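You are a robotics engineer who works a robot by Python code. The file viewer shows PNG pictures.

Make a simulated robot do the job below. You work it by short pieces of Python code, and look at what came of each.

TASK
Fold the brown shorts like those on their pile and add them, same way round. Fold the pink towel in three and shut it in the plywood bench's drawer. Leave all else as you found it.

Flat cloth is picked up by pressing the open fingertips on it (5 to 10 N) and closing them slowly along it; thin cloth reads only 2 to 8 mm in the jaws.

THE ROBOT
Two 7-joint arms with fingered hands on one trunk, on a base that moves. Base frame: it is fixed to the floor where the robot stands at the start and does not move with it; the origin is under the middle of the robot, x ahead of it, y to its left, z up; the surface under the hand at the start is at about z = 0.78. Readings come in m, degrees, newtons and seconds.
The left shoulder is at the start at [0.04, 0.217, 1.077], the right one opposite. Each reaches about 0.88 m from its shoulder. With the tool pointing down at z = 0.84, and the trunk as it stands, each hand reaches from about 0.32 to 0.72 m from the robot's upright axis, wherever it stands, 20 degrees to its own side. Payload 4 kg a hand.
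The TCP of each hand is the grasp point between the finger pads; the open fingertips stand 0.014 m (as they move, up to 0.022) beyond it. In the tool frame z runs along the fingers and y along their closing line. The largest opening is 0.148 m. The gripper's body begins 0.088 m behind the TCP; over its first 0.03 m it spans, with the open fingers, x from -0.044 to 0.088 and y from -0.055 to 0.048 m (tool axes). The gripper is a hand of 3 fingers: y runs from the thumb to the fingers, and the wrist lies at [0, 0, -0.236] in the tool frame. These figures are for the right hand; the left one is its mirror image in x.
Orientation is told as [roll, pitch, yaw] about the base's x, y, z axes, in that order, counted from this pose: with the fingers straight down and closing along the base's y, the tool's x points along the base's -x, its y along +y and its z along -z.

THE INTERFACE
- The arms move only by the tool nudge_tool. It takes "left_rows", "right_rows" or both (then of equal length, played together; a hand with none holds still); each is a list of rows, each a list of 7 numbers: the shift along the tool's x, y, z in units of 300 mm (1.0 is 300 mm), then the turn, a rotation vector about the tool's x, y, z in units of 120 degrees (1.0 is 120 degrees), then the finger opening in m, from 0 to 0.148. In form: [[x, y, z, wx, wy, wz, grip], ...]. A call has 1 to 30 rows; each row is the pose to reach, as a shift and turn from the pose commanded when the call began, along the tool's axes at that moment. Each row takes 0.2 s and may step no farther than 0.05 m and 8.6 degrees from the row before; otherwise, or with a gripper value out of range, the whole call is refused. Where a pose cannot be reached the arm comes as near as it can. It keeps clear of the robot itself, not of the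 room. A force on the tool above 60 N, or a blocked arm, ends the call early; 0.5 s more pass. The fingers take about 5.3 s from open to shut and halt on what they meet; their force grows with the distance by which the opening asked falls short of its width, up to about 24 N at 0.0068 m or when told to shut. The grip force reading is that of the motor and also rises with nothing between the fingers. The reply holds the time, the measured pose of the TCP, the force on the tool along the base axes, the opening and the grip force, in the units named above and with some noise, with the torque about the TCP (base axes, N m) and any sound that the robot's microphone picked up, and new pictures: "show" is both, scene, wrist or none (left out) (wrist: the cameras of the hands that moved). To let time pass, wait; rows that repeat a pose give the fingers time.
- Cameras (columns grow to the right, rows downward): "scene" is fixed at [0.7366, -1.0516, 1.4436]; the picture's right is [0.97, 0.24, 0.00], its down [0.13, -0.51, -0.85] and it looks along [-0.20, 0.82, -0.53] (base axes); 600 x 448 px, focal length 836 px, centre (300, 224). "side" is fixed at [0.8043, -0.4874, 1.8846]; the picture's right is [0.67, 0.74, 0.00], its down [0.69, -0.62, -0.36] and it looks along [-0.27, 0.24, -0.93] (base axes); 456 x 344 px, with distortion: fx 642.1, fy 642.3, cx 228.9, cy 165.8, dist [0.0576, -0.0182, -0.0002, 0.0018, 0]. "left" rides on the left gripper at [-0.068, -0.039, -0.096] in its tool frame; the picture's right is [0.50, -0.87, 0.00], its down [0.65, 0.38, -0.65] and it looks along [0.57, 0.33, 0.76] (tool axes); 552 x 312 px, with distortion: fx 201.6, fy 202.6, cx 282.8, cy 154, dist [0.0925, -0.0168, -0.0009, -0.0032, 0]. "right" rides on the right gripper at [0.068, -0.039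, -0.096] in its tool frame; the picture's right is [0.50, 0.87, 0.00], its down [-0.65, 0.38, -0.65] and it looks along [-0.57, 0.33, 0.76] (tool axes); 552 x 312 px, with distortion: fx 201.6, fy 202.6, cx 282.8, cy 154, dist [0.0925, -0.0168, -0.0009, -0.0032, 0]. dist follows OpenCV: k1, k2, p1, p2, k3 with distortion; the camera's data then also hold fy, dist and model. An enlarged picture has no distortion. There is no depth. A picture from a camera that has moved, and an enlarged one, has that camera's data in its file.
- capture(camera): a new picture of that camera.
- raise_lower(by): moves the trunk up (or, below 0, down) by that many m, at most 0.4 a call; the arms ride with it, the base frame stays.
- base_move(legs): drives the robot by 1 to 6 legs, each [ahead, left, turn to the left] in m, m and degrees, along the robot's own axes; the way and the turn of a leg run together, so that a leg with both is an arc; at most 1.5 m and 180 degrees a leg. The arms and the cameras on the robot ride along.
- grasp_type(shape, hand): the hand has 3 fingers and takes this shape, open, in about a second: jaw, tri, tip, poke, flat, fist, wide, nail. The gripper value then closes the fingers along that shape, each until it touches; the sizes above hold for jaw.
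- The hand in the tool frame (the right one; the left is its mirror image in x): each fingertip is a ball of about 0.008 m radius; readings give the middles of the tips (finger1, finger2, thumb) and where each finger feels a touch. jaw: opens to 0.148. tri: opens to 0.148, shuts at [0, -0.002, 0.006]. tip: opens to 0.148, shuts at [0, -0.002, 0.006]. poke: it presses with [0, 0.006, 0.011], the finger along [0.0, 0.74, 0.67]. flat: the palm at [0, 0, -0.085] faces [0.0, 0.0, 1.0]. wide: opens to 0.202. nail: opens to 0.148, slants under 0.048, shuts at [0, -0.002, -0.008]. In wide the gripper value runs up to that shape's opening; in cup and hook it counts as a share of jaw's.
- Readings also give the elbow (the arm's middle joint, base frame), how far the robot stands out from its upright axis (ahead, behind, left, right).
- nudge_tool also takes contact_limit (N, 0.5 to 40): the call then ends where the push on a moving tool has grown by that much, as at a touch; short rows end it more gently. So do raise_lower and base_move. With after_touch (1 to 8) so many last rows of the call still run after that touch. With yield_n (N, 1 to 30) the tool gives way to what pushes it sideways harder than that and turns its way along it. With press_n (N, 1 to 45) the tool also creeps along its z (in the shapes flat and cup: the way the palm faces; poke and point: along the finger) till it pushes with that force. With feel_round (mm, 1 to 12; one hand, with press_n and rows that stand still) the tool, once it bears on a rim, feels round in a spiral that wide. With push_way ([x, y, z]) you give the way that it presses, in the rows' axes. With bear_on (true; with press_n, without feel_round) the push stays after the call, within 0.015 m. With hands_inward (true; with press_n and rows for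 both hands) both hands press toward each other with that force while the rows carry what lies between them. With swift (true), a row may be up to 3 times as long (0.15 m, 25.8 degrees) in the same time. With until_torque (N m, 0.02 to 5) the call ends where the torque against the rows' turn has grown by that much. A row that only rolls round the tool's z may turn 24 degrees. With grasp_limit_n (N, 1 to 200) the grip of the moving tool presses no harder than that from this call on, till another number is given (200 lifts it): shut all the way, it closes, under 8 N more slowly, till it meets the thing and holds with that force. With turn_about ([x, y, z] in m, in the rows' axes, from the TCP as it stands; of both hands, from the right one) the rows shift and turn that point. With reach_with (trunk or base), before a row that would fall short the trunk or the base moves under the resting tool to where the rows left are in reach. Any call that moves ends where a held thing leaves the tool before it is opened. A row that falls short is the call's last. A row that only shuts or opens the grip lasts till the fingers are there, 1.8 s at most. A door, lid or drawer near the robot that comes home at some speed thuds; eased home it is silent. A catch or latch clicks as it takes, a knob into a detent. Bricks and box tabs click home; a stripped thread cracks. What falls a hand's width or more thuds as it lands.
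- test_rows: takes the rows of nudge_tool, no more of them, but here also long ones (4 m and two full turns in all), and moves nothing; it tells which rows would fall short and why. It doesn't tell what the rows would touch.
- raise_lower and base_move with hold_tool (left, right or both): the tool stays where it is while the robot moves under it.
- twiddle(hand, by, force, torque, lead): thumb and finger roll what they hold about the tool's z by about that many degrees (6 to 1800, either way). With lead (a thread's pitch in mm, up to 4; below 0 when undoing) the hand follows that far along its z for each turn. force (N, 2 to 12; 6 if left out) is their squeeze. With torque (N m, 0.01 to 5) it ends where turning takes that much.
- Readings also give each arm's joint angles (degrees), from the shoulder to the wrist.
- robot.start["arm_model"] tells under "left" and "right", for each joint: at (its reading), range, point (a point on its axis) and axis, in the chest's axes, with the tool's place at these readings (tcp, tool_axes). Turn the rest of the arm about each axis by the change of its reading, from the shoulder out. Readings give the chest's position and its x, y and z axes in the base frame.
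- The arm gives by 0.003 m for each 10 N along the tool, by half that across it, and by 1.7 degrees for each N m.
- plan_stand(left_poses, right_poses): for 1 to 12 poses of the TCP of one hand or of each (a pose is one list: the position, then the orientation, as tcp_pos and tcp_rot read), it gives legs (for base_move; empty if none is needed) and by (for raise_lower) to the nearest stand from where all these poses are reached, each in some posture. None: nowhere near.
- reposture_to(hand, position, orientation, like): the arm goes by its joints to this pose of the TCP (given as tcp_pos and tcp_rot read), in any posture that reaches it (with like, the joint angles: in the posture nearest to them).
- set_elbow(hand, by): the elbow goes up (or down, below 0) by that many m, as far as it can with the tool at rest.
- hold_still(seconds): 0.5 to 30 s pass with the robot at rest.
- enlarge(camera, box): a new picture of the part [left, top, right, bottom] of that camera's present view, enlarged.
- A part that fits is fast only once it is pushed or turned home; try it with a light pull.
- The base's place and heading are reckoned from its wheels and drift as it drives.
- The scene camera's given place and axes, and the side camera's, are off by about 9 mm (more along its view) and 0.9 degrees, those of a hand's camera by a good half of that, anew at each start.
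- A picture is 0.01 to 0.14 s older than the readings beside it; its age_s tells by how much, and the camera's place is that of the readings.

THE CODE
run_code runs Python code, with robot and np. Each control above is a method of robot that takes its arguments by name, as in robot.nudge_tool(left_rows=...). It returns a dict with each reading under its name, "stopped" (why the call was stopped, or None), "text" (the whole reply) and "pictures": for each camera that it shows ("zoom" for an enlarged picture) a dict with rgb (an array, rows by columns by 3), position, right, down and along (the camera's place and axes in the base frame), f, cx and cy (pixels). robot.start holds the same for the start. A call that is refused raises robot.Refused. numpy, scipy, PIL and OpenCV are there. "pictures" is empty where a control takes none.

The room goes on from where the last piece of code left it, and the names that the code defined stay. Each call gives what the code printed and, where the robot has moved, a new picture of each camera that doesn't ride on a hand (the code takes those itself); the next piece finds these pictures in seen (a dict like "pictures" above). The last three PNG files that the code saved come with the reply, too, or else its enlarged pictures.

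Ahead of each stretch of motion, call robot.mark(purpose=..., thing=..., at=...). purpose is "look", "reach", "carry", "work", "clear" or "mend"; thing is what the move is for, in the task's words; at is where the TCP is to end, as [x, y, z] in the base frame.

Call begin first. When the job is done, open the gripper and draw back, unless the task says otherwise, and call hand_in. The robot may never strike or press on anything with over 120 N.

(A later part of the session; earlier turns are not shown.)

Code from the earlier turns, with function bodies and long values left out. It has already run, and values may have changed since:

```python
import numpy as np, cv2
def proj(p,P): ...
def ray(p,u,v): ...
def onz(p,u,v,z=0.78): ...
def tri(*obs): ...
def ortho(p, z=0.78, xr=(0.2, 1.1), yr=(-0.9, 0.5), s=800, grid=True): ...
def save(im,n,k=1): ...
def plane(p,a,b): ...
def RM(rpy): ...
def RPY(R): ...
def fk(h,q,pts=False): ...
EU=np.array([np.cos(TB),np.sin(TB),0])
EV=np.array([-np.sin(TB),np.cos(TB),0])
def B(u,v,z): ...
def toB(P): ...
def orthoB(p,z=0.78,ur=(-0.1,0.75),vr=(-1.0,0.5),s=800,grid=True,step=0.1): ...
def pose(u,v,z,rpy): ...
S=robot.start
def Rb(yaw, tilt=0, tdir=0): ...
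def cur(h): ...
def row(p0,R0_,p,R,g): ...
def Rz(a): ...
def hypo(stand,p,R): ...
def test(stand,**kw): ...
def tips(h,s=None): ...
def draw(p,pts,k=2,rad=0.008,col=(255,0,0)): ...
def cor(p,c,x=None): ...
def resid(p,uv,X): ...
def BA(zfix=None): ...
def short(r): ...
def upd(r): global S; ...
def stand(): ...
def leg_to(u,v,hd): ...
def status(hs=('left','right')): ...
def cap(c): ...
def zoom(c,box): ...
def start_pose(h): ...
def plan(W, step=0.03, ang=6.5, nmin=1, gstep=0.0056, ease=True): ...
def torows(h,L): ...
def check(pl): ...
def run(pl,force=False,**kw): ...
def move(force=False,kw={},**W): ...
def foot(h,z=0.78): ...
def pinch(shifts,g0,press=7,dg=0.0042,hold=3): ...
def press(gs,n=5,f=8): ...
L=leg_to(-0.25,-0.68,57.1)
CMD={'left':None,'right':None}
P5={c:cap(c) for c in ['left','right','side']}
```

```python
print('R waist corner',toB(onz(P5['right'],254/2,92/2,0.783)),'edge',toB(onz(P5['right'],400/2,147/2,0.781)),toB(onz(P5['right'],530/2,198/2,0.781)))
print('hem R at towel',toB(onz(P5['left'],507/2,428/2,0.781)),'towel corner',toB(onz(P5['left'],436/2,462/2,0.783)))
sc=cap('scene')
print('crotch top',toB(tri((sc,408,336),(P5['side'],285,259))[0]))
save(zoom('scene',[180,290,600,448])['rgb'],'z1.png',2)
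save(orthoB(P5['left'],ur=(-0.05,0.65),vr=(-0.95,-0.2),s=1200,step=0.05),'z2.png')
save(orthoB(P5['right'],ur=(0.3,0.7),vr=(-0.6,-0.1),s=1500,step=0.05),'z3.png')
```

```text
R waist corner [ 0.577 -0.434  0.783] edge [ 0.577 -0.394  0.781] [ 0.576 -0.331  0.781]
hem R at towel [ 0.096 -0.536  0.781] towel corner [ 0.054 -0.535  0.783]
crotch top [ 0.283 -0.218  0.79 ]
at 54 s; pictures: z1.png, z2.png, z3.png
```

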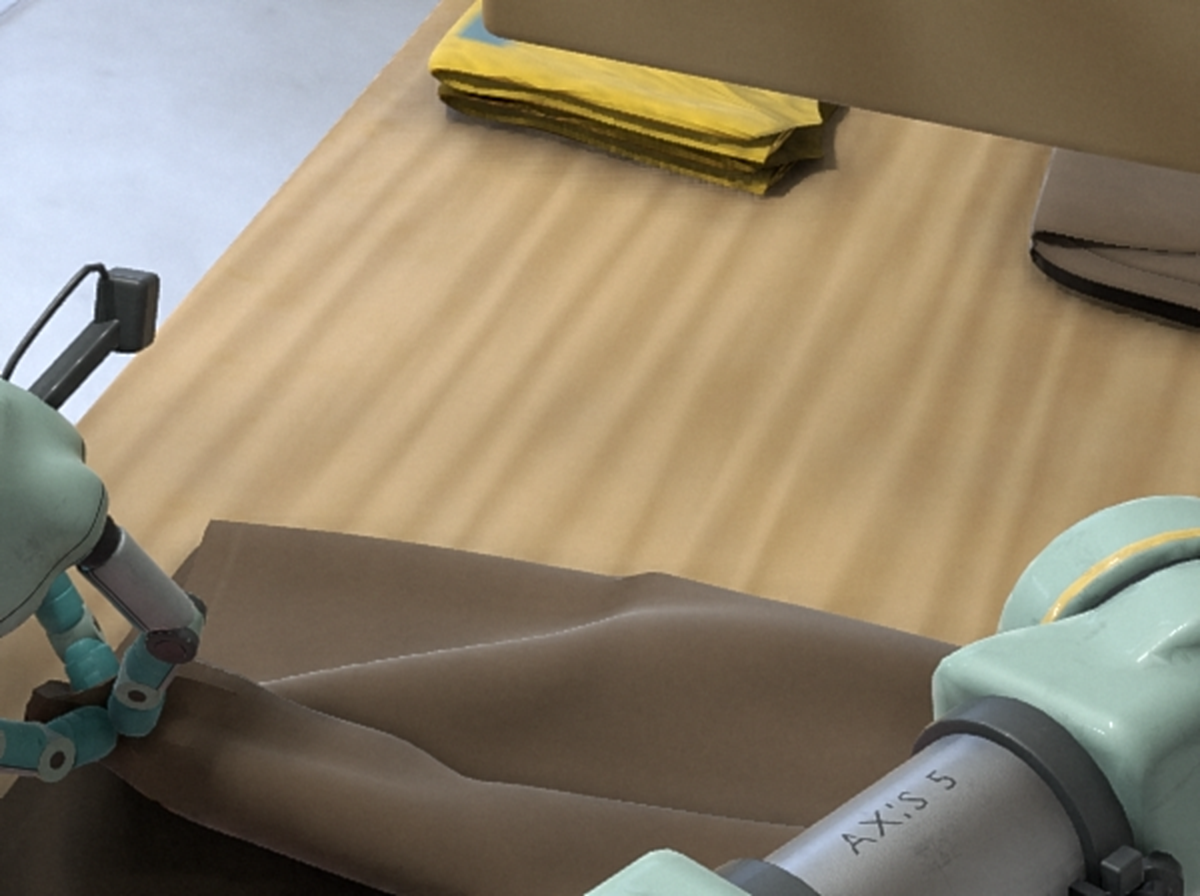

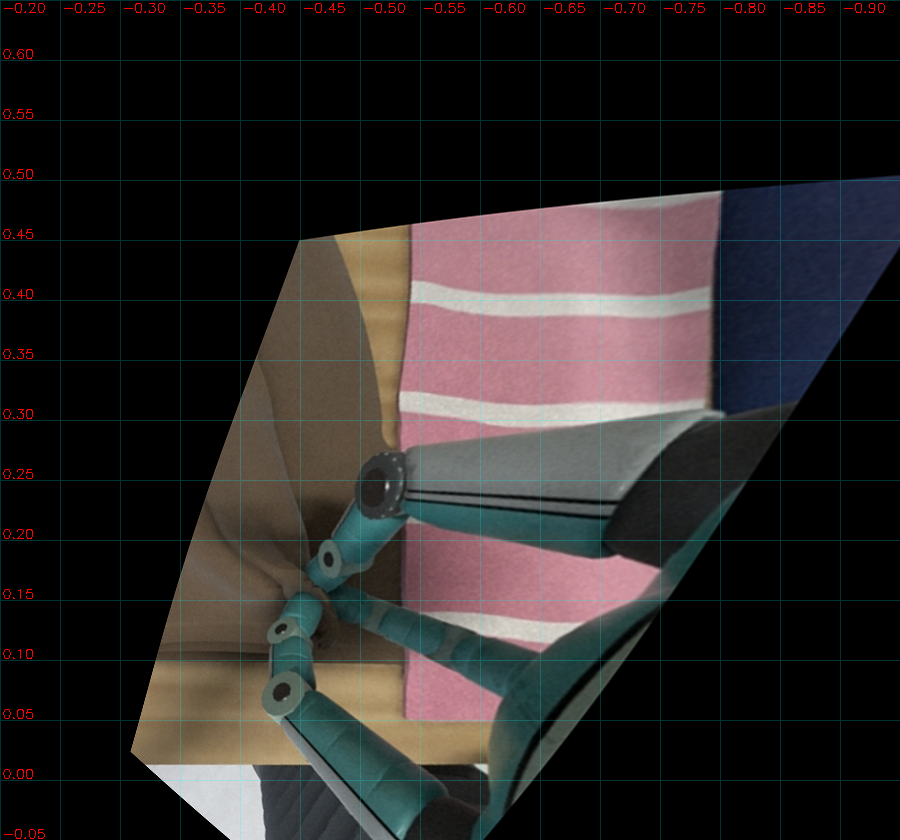

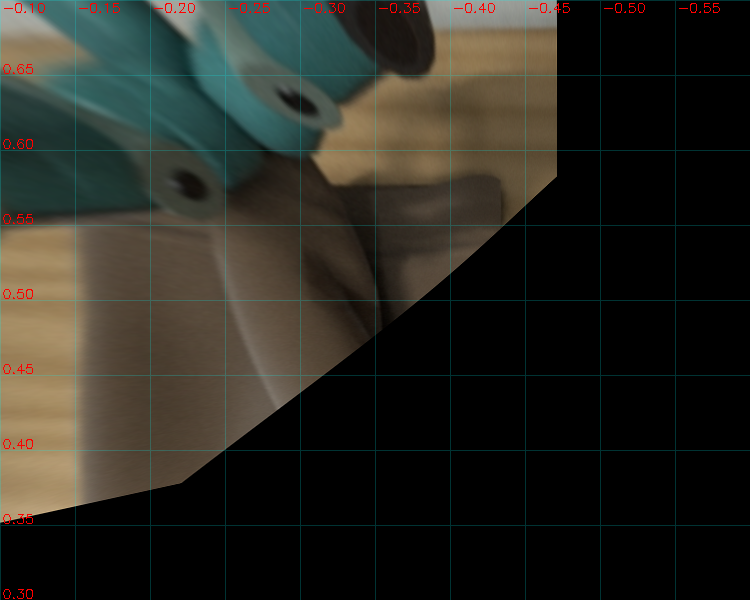

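```python
r=move(left=[(B(0.150,-0.480,0.812),Rb(101,24,52),0)],right=[(B(0.546,-0.404,0.820),Rb(15,40,78),0)],step=0.012,ang=3)
status()
save(cap('left')['rgb'],'l0.png',2)
if r is not None and not r['stopped']:
    robot.mark(purpose='clear',thing='brown shorts',at=[float(x) for x in B(0.14,-0.50,0.89)])
    r=move(left=[(B(0.147,-0.487,0.818),Rb(101,24,52),0.04)],right=[(B(0.548,-0.408,0.828),Rb(15,40,78),0.035)],ease=False)
    status()
    save(cap('left')['rgb'],'l.png',2);save(cap('right')['rgb'],'r.png',2)
```

```text
stopped None t 55.9 stand [-0.244 -0.68  57.   ] chest z 1.0779
left [ 0.149 -0.48   0.812] [-18.8, -15.3, 94.7] F [-0.4, 1.3, 1.3] gap 0.0181 gf 24.0 q [95.2, -22.8, -103.1, 92.3, -139.8, 100.2, 41.4] elb [-0.088 -0.348  1.101]
right [ 0.546 -0.405  0.82 ] [36.9, -17.2, 0.6] F [0.4, 2.1, 0.7] gap 0.015 gf 24.1 q [69.4, 59.5, -66.7, 57.4, -98.7, 61.9, 104.5] elb [ 0.319 -0.76   1.016]
stopped None t 57.9 stand [-0.244 -0.68  57.   ] chest z 1.0753
left [ 0.145 -0.488  0.819] [-18.7, -15.3, 94.7] F [-0.3, 1.0, 0.9] gap 0.0384 gf 0.2 q [95.9, -23.2, -101.9, 93.3, -139.8, 101.9, 41.6] elb [-0.087 -0.351  1.103]
right [ 0.548 -0.408  0.828] [37.0, -17.2, 0.5] F [0.0, 1.4, 1.6] gap 0.034 gf 0.0 q [70.5, 60.1, -66.8, 57.7, -99.0, 63.2, 104.3] elb [ 0.32  -0.762  1.019]
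at 58 s; pictures: scene, side, l0.png, l.png, r.png
```

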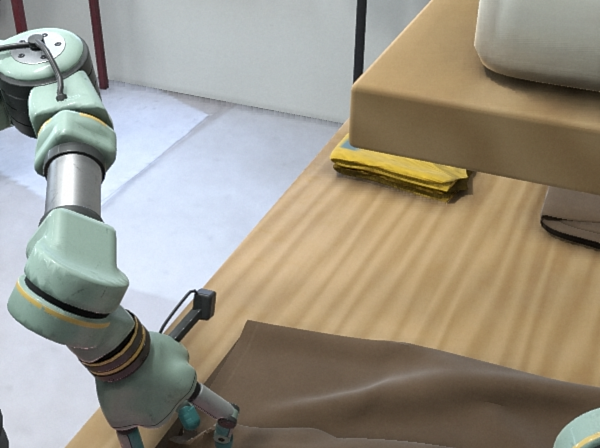

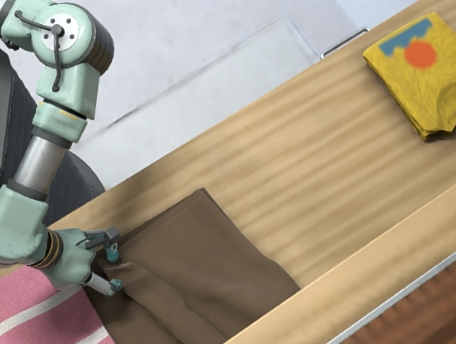

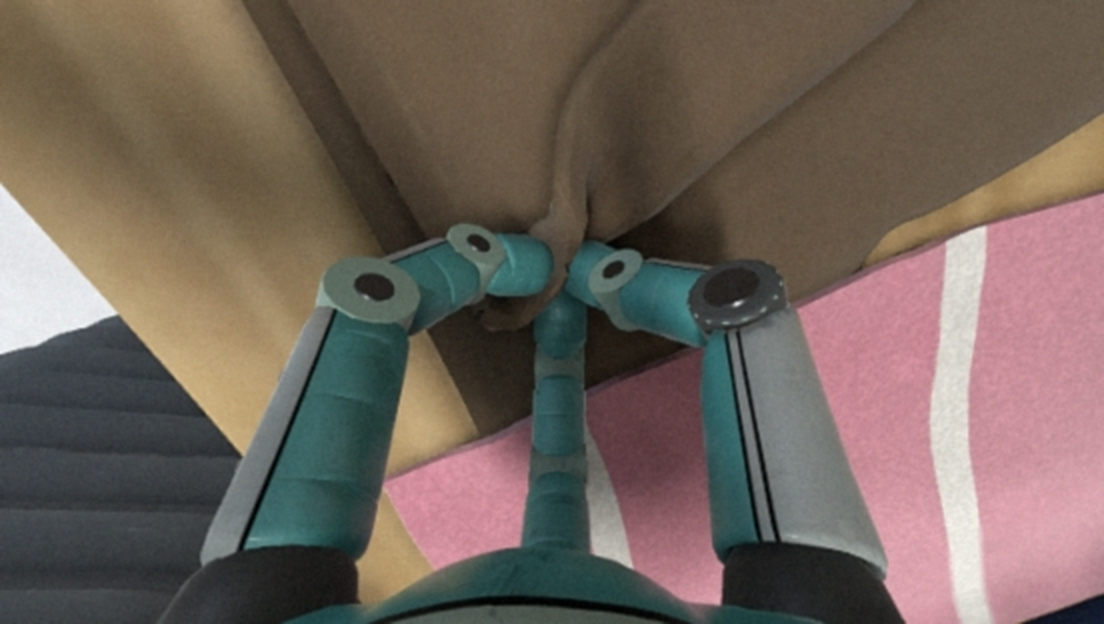

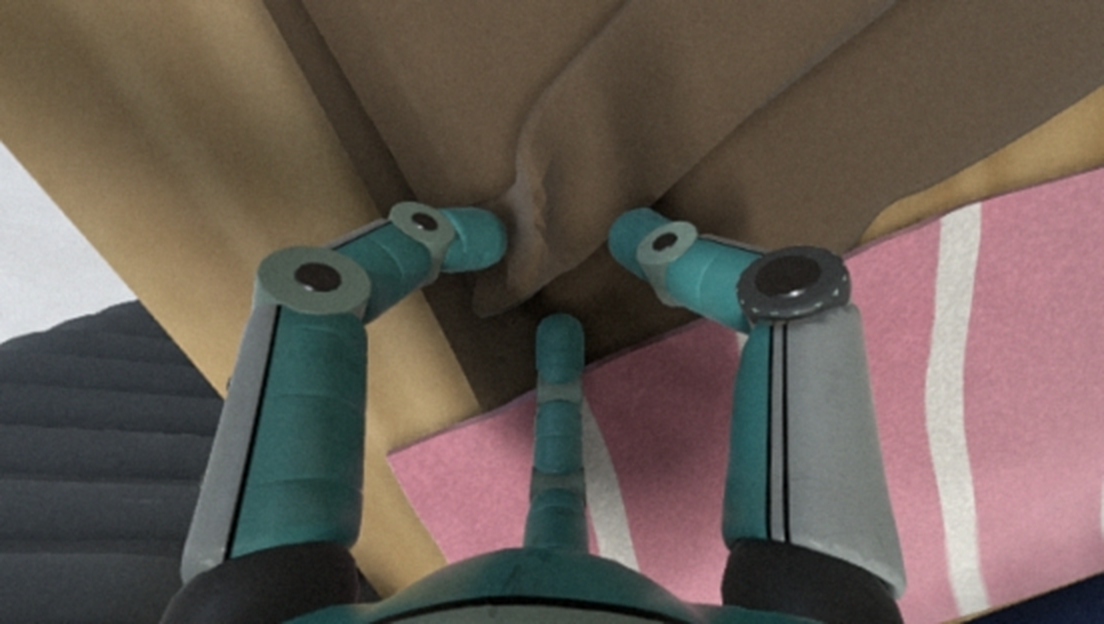

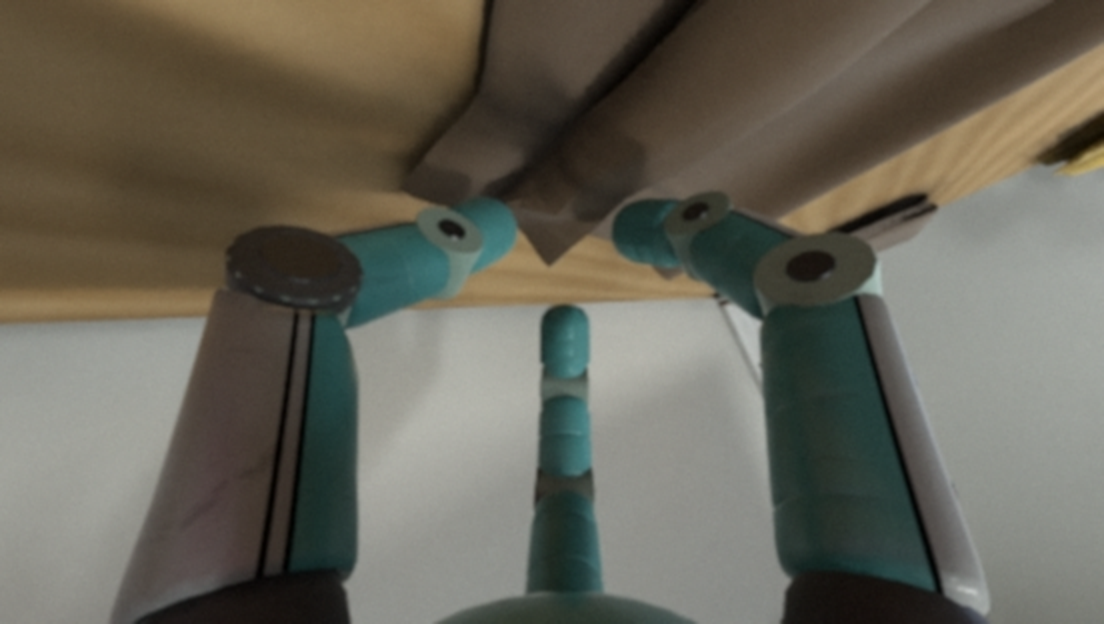

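```python
r=move(left=[(B(0.135,-0.47,0.86),Rb(101,24,45),0.055),(B(0.12,-0.40,0.93),Rb(101,24,20),0.08)],right=[(B(0.54,-0.42,0.865),Rb(15,36,75),0.05),(B(0.48,-0.47,0.93),Rb(30,15,70),0.075)])
status()
P6={c:cap(c) for c in ['left','right','side','scene']}
save(P6['left']['rgb'],'l.png',2);save(P6['right']['rgb'],'r.png',2)
kw=dict(z=0.785,ur=(0.0,0.7),vr=(-0.62,-0.15),s=900,step=0.05)
save(np.hstack([orthoB(P6[c],**kw) for c in ['side','left','right']]),'z3.png')
```

```text
stopped None t 60.2 stand [-0.244 -0.68  57.   ] chest z 1.0766
left [ 0.118 -0.402  0.931] [-23.8, -3.7, 93.2] F [-0.7, -0.3, 1.3] gap 0.0794 gf 0.1 q [100.2, -0.8, -87.2, 105.1, -132.3, 97.9, 31.9] elb [-0.182 -0.247  1.143]
right [ 0.48  -0.471  0.93 ] [9.8, -11.3, 20.2] F [0.5, 0.3, 0.5] gap 0.0739 gf 0.0 q [99.3, 62.6, -88.2, 72.9, -120.8, 103.6, 95.4] elb [ 0.322 -0.772  1.11 ]
at 60 s; pictures: scene, side, l.png, r.png, z3.png
```

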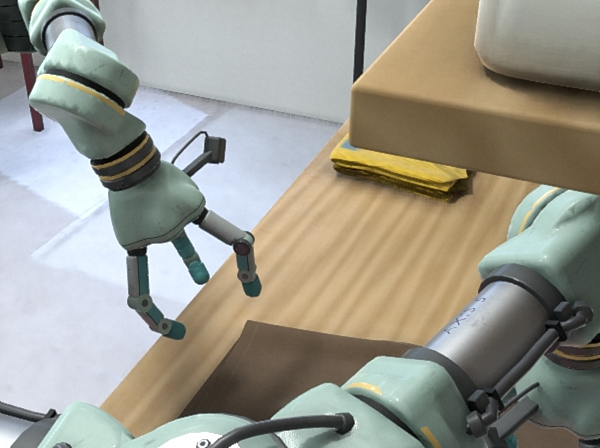

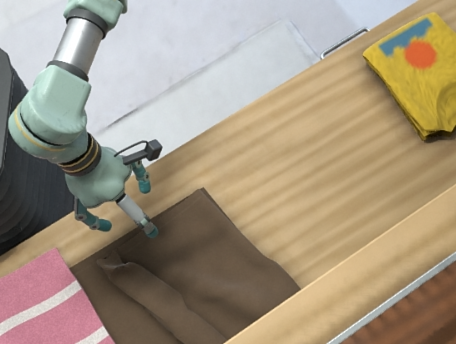

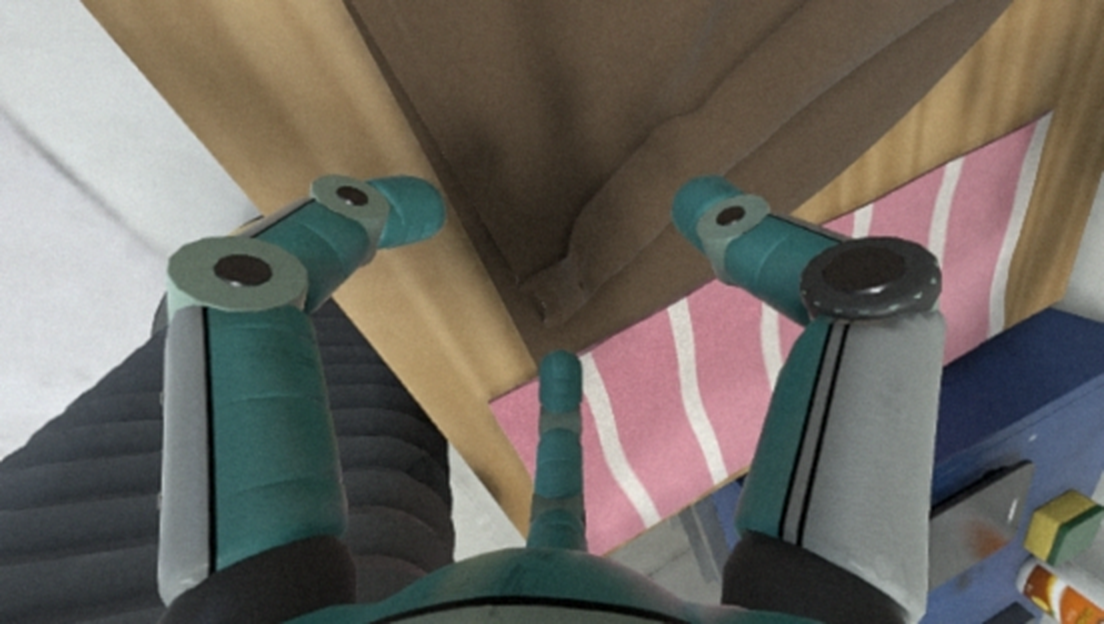

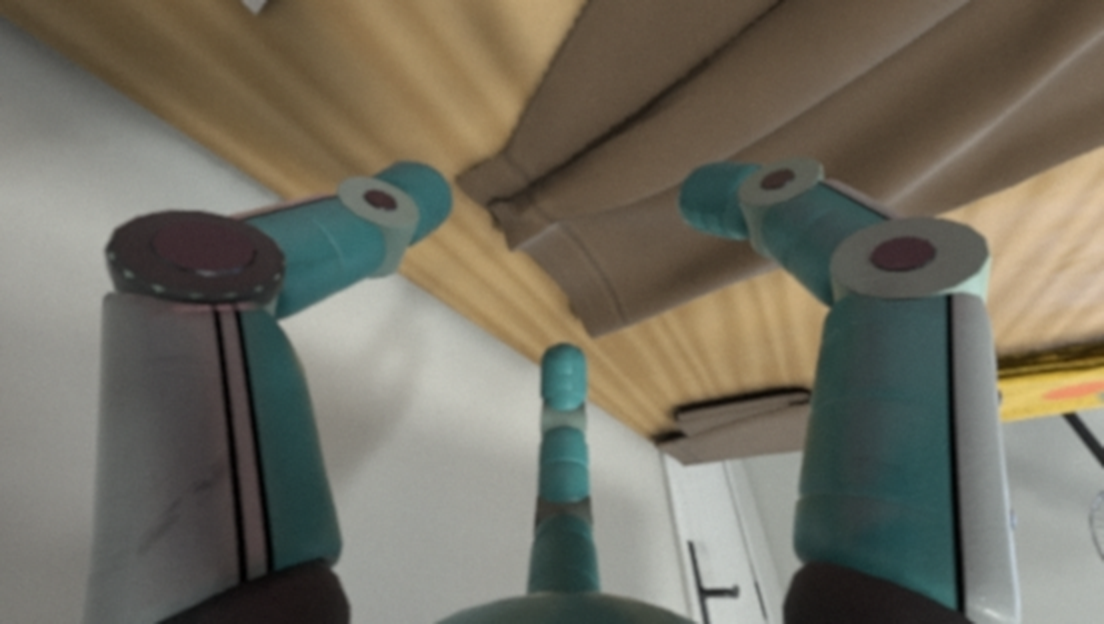

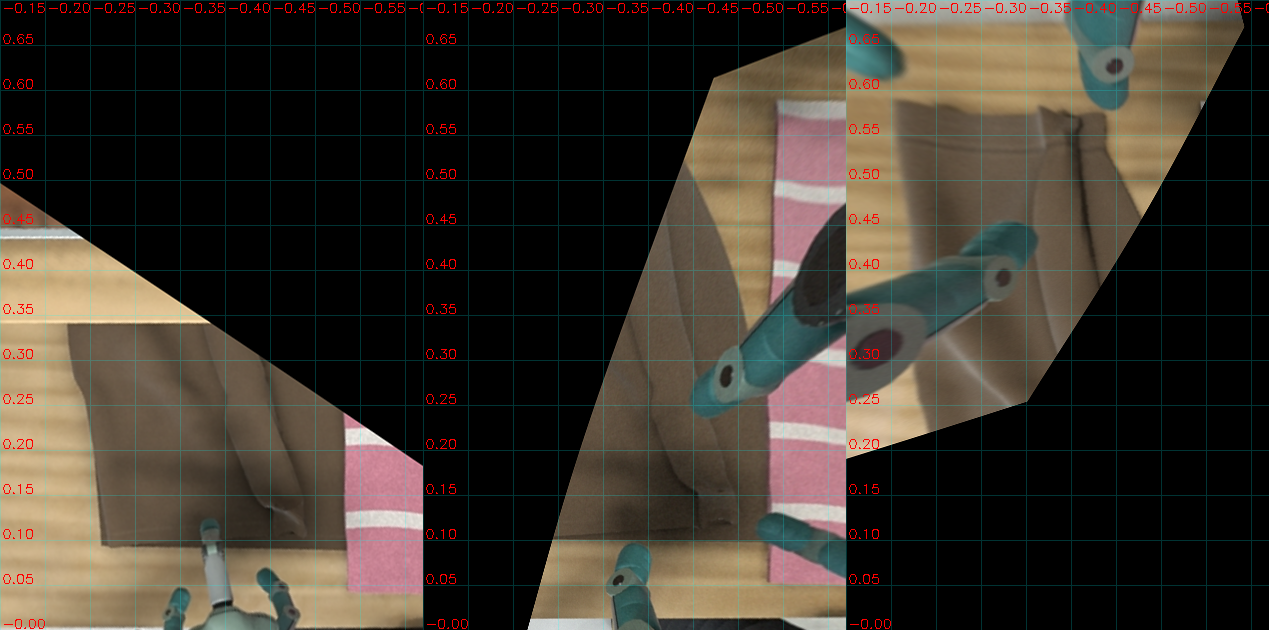

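```python
Rs=Rb(13,13,-77); mid=B(0.329,-0.397,0.796); ps=mid-Rs@np.array([0,0.0415,0.006])
robot.mark(purpose='mend',thing='brown shorts',at=[float(x) for x in ps])
print(toB(ps))
r=move(left=[(B(0.14,-0.335,0.87),Rb(101,8,20),0.075),(B(0.152,-0.315,0.808),Rb(101),0.07)],right=[(ps+[0,0,0.06],Rb(18,6,-77),0.125),(ps+[0,0,0.022],Rs,0.148)])
status()
if r is not None:
    print([toB(t) for t in tips('right')])
    P7={c:cap(c) for c in ['left','right','side']}
    save(draw(P7['left'],foot('right',0.79),2),'l.png');save(draw(P7['right'],foot('right',0.79),2),'r.png')
```

```text
[ 0.338 -0.435  0.811]
stopped None t 64.0 stand [-0.244 -0.68  57.   ] chest z 1.0766
left [ 0.15  -0.317  0.809] [-0.3, 0.2, 92.3] F [0.7, 0.5, 0.9] gap 0.0703 gf 0.1 q [91.0, -11.0, -98.4, 59.3, -115.4, 99.2, -6.6] elb [-0.131 -0.287  1.079]
right [ 0.338 -0.436  0.833] [-12.7, 0.0, 4.3] F [-1.2, -0.4, 0.2] gap 0.1471 gf 0.0 q [93.2, 46.3, -97.4, 83.4, -130.8, 120.8, 129.6] elb [ 0.31  -0.667  1.089]
[array([ 0.261, -0.415,  0.818]), array([ 0.399, -0.383,  0.819]), array([ 0.355, -0.515,  0.846])]
at 64 s; pictures: scene, side, l.png, r.png
```

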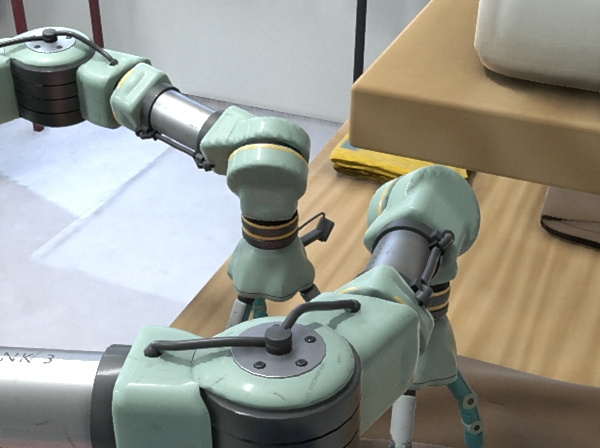

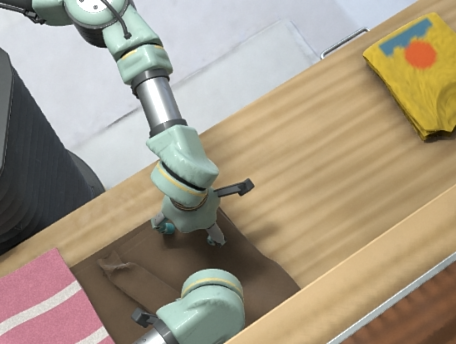

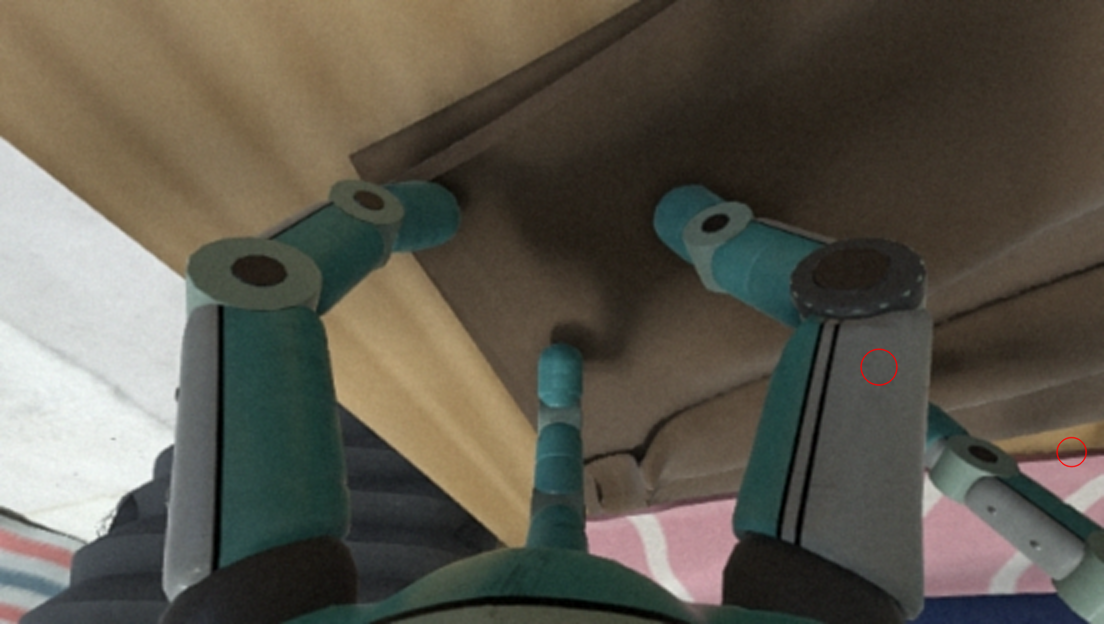

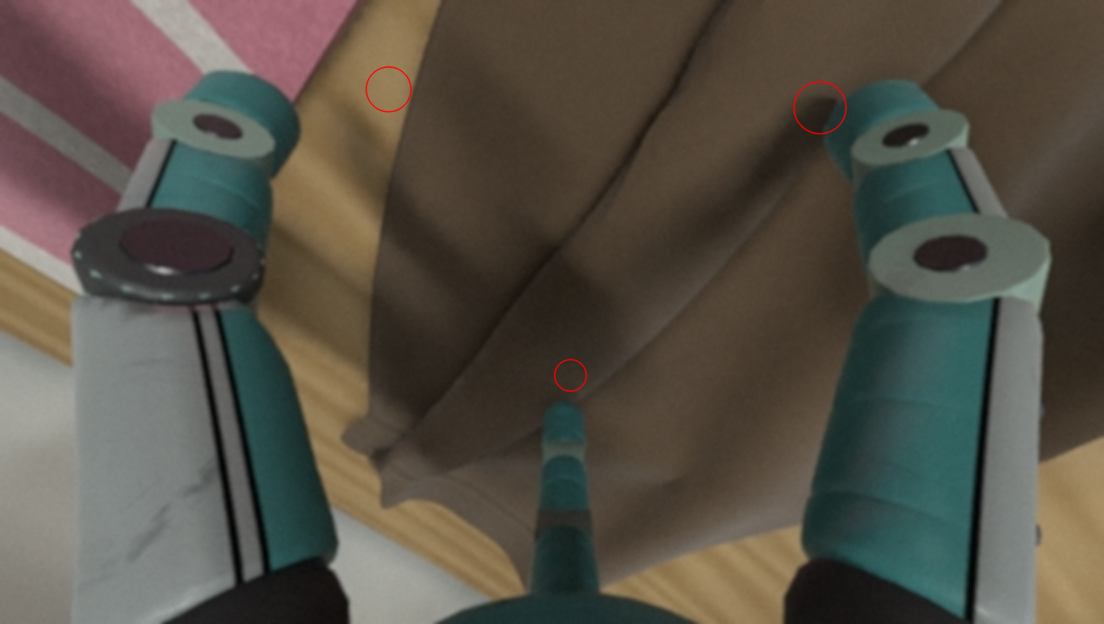

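```python
r=upd(robot.nudge_tool(left_rows=[[0,0,0,0,0,0,0.07]]*5,press_n=8,bear_on=True)); CMD['left']=None
status(['left'])
d=np.cos(np.radians(-77))*EU+np.sin(np.radians(-77))*EV
r=move(right=[(ps-0.004*d+[0,0,-0.004],Rs,0.148)],step=0.005,kw=dict(contact_limit=3),ease=False)
status(['right']); print([toB(t) for t in tips('right')])
p,R=cur('right'); CMD['right']=None
dl=R.T@d/0.3; dz=R.T@np.array([0,0,-1.])
rows=[[float(x) for x in dl*s]+[0,0,0,0.148] for s in np.linspace(0.008,0.104,13)]
r=upd(robot.nudge_tool(right_rows=rows,press_n=2.5,push_way=[float(x) for x in dz]))
status(); print([toB(t) for t in tips('right')])
P7={c:cap(c) for c in ['left','right','side']}
save(P7['left']['rgb'],'l.png',2);save(P7['right']['rgb'],'r.png',2)
```

```text
stopped None t 65.7 stand [-0.244 -0.68  57.   ] chest z 1.0767
left [ 0.151 -0.316  0.8  ] [-0.2, 0.0, 92.3] F [1.6, -0.3, 3.3] gap 0.0697 gf 0.0 q [90.1, -11.3, -98.9, 58.7, -115.7, 98.5, -6.6] elb [-0.13  -0.289  1.073]
stopped None t 67.7 stand [-0.244 -0.68  57.   ] chest z 1.0767
right [ 0.337 -0.432  0.809] [-13.1, 0.0, 4.3] F [-1.5, -1.8, 1.3] gap 0.1471 gf 0.0 q [90.1, 45.1, -96.9, 81.8, -131.2, 118.3, 130.8] elb [ 0.309 -0.66   1.074]
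[array([ 0.26 , -0.411,  0.793]), array([ 0.398, -0.38 ,  0.794]), array([ 0.354, -0.511,  0.822])]
stopped None t 71.0 stand [-0.244 -0.68  57.   ] chest z 1.0767
left [ 0.151 -0.317  0.798] [-0.2, 0.1, 92.3] F [1.3, -1.3, 8.3] gap 0.0693 gf 0.1 q [89.8, -11.4, -99.0, 58.3, -115.7, 98.4, -6.7] elb [-0.13  -0.289  1.072]
right [ 0.36  -0.533  0.805] [-13.1, 0.0, 4.3] F [-1.4, -0.7, 1.0] gap 0.1472 gf 0.0 q [90.2, 61.0, -97.6, 96.0, -132.7, 117.2, 129.9] elb [ 0.325 -0.76   1.074]
[array([ 0.283, -0.512,  0.789]), array([ 0.421, -0.479,  0.791]), array([ 0.378, -0.612,  0.818])]
at 71 s; pictures: scene, side, l.png, r.png
```

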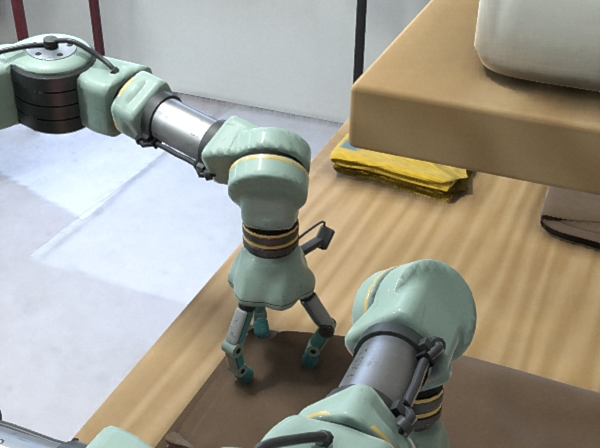

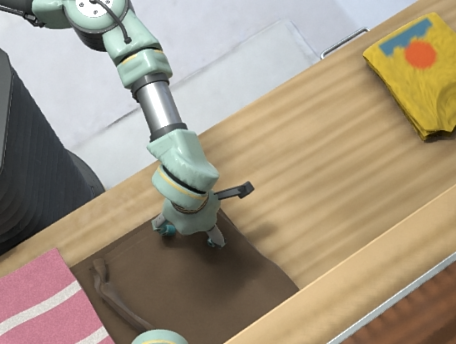

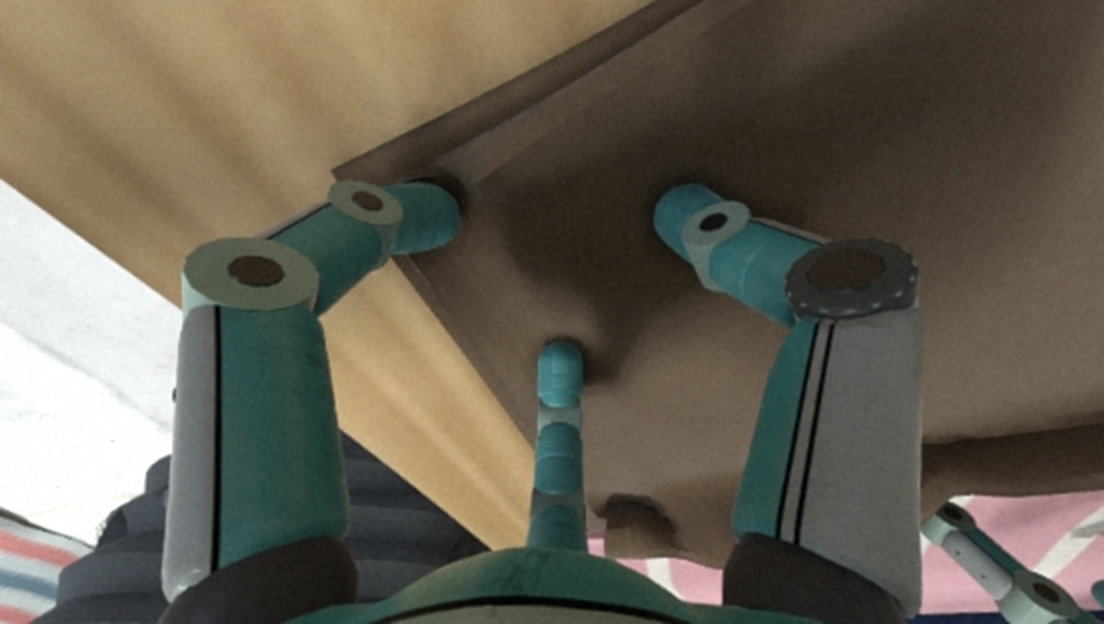

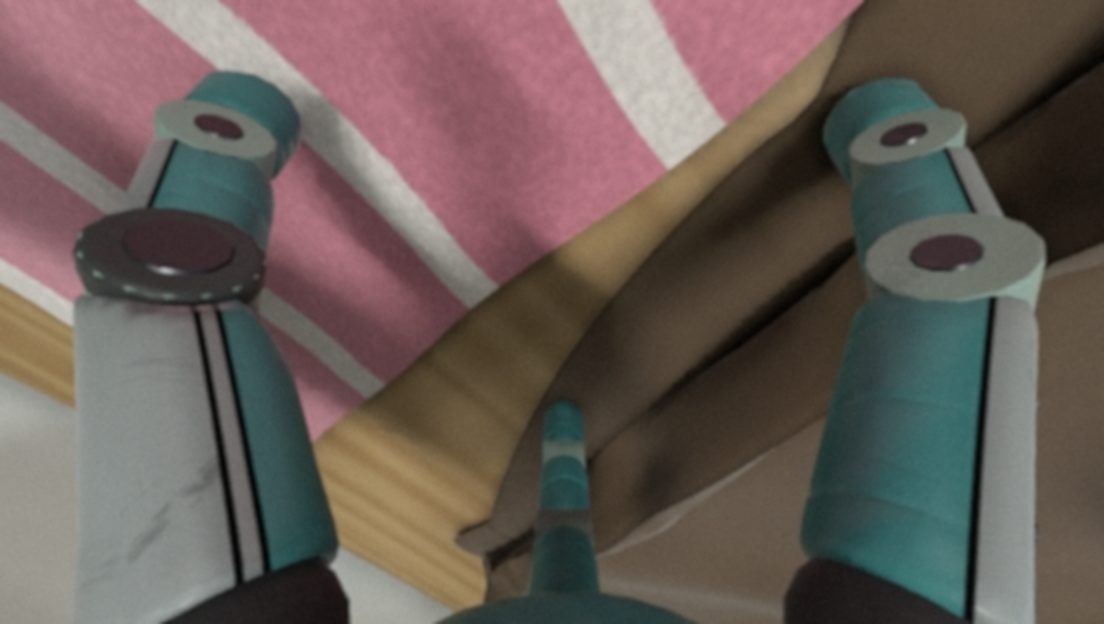

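```python
CMD['right']=None
p,R=cur('right')
r=move(right=[(p+[0,0,0.04],Rs,0.148),(B(0.345,-0.49,0.875),Rs,0.148)],step=0.02)
status()
P8={c:cap(c) for c in ['left','right','side','scene']}
save(P8['right']['rgb'],'r.png',2)
save(zoom('side',[40,210,240,344])['rgb'],'z1.png',2)
kw=dict(z=0.79,ur=(0.0,0.7),vr=(-0.62,-0.3),s=1300,step=0.05)
save(np.hstack([orthoB(P8[c],**kw) for c in ['side','left','right']]),'z3.png')
```

```text
stopped None t 72.6 stand [-0.244 -0.68  57.   ] chest z 1.0767
left [ 0.151 -0.317  0.798] [-0.1, -0.1, 92.3] F [1.2, -1.0, 8.1] gap 0.0697 gf 0.1 q [89.9, -11.5, -99.1, 58.3, -115.7, 98.5, -6.7] elb [-0.13  -0.29   1.072]
right [ 0.345 -0.491  0.875] [-13.2, 0.0, 4.3] F [-1.4, -1.0, -0.4] gap 0.1474 gf 0.0 q [99.1, 54.5, -98.3, 92.2, -132.3, 127.4, 125.8] elb [ 0.321 -0.72   1.111]
at 73 s; pictures: scene, side, r.png, z1.png, z3.png
```

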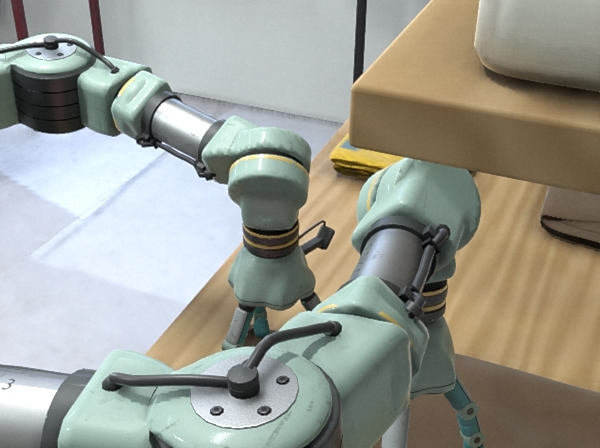

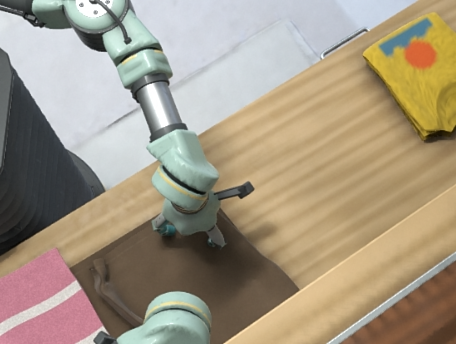

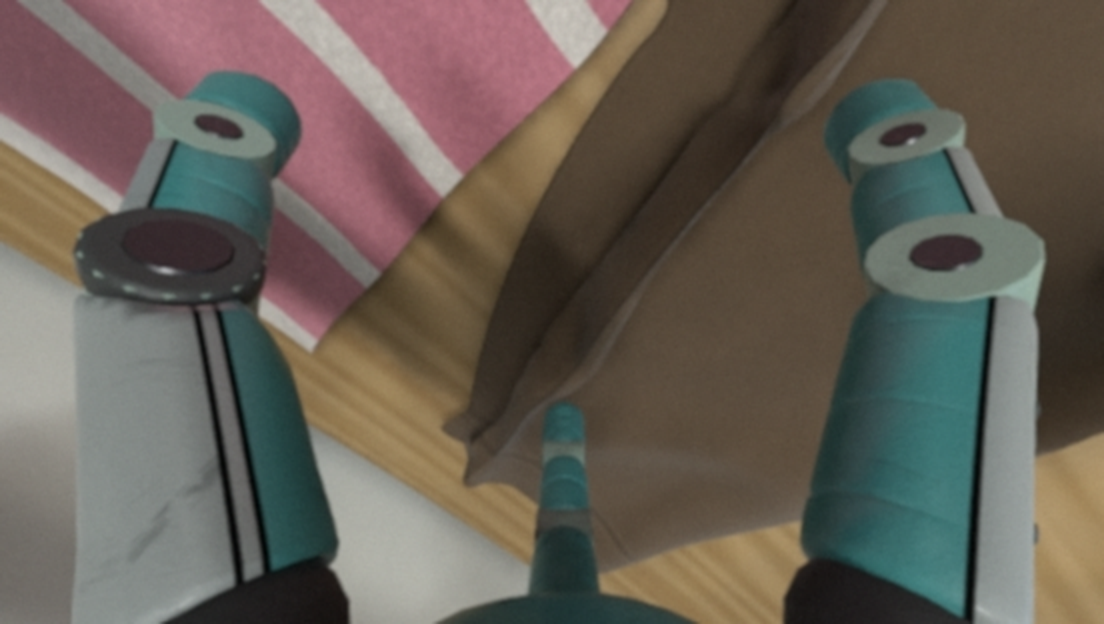

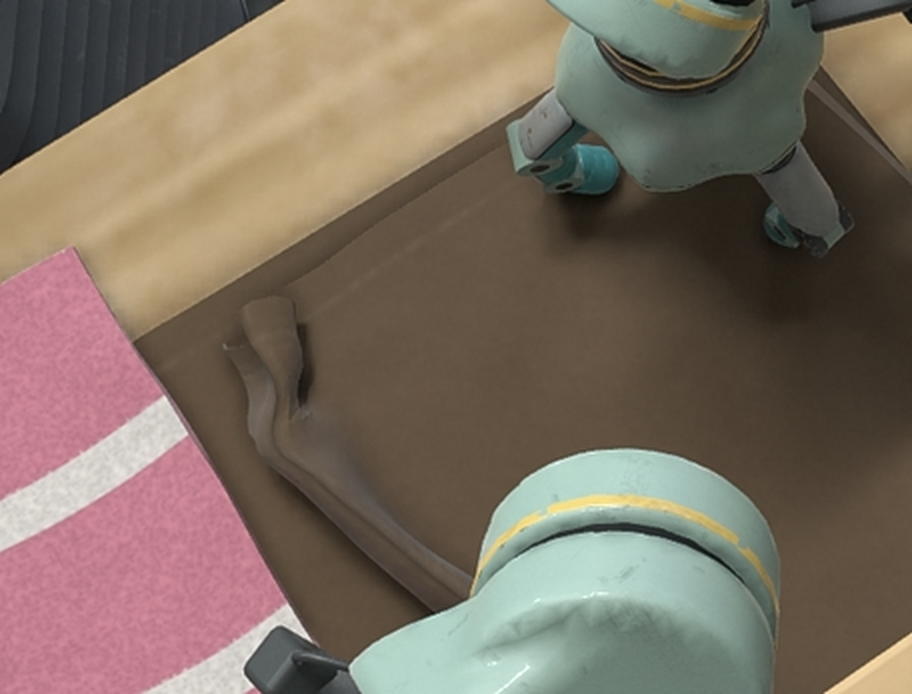

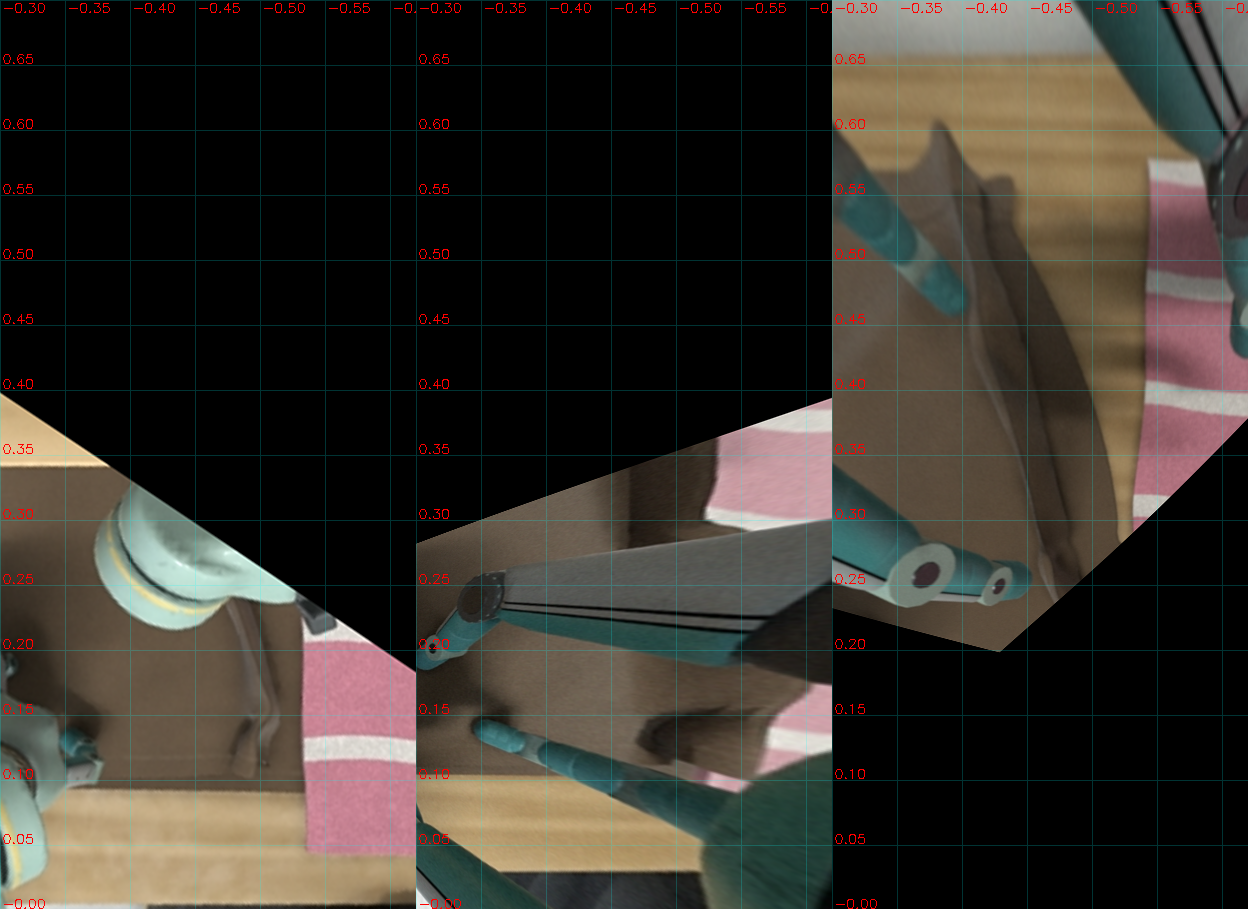

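```python
def strokepose(mu,mv,zc,yaw,tilt=13):
    R=Rb(yaw,tilt,yaw-90); return B(mu,mv,zc)-R@np.array([0,0.0415,0.006]),R
def dirv(a): return np.cos(np.radians(a))*EU+np.sin(np.radians(a))*EV
p0,R=strokepose(0.255,-0.441,0.7935,13,10); d=dirv(-77)
r=move(right=[(p0-0.006*d+[0,0,0.035],R,0.148),(p0,R,0.148),(p0+0.035*d,R,0.148),(p0+0.07*d,R,0.148),(p0+0.078*d+[0.0,0,0.04],R,0.148),(B(0.40,-0.49,0.875),Rb(18,12,-72),0.148)],step=0.012)
status()
P8={c:cap(c) for c in ['left','right','side','scene']}
save(P8['right']['rgb'],'r.png',2)
save(zoom('side',[40,210,240,344])['rgb'],'z1.png',2)
save(np.hstack([orthoB(P8[c],**kw) for c in ['side','left','right']]),'z3.png')
```

```text
stopped None t 81.6 stand [-0.244 -0.68  57.   ] chest z 1.0767
left [ 0.151 -0.317  0.799] [-0.1, -0.1, 92.3] F [0.7, -1.2, 8.1] gap 0.0695 gf 0.0 q [90.0, -11.5, -99.1, 58.4, -115.6, 98.5, -6.7] elb [-0.13  -0.289  1.073]
right [ 0.401 -0.49   0.874] [-11.8, -0.2, 9.3] F [-1.3, -0.8, -0.5] gap 0.1476 gf 0.0 q [97.8, 54.5, -96.9, 81.4, -134.9, 125.4, 111.2] elb [ 0.321 -0.72   1.106]
at 82 s; pictures: scene, side, r.png, z1.png, z3.png
```

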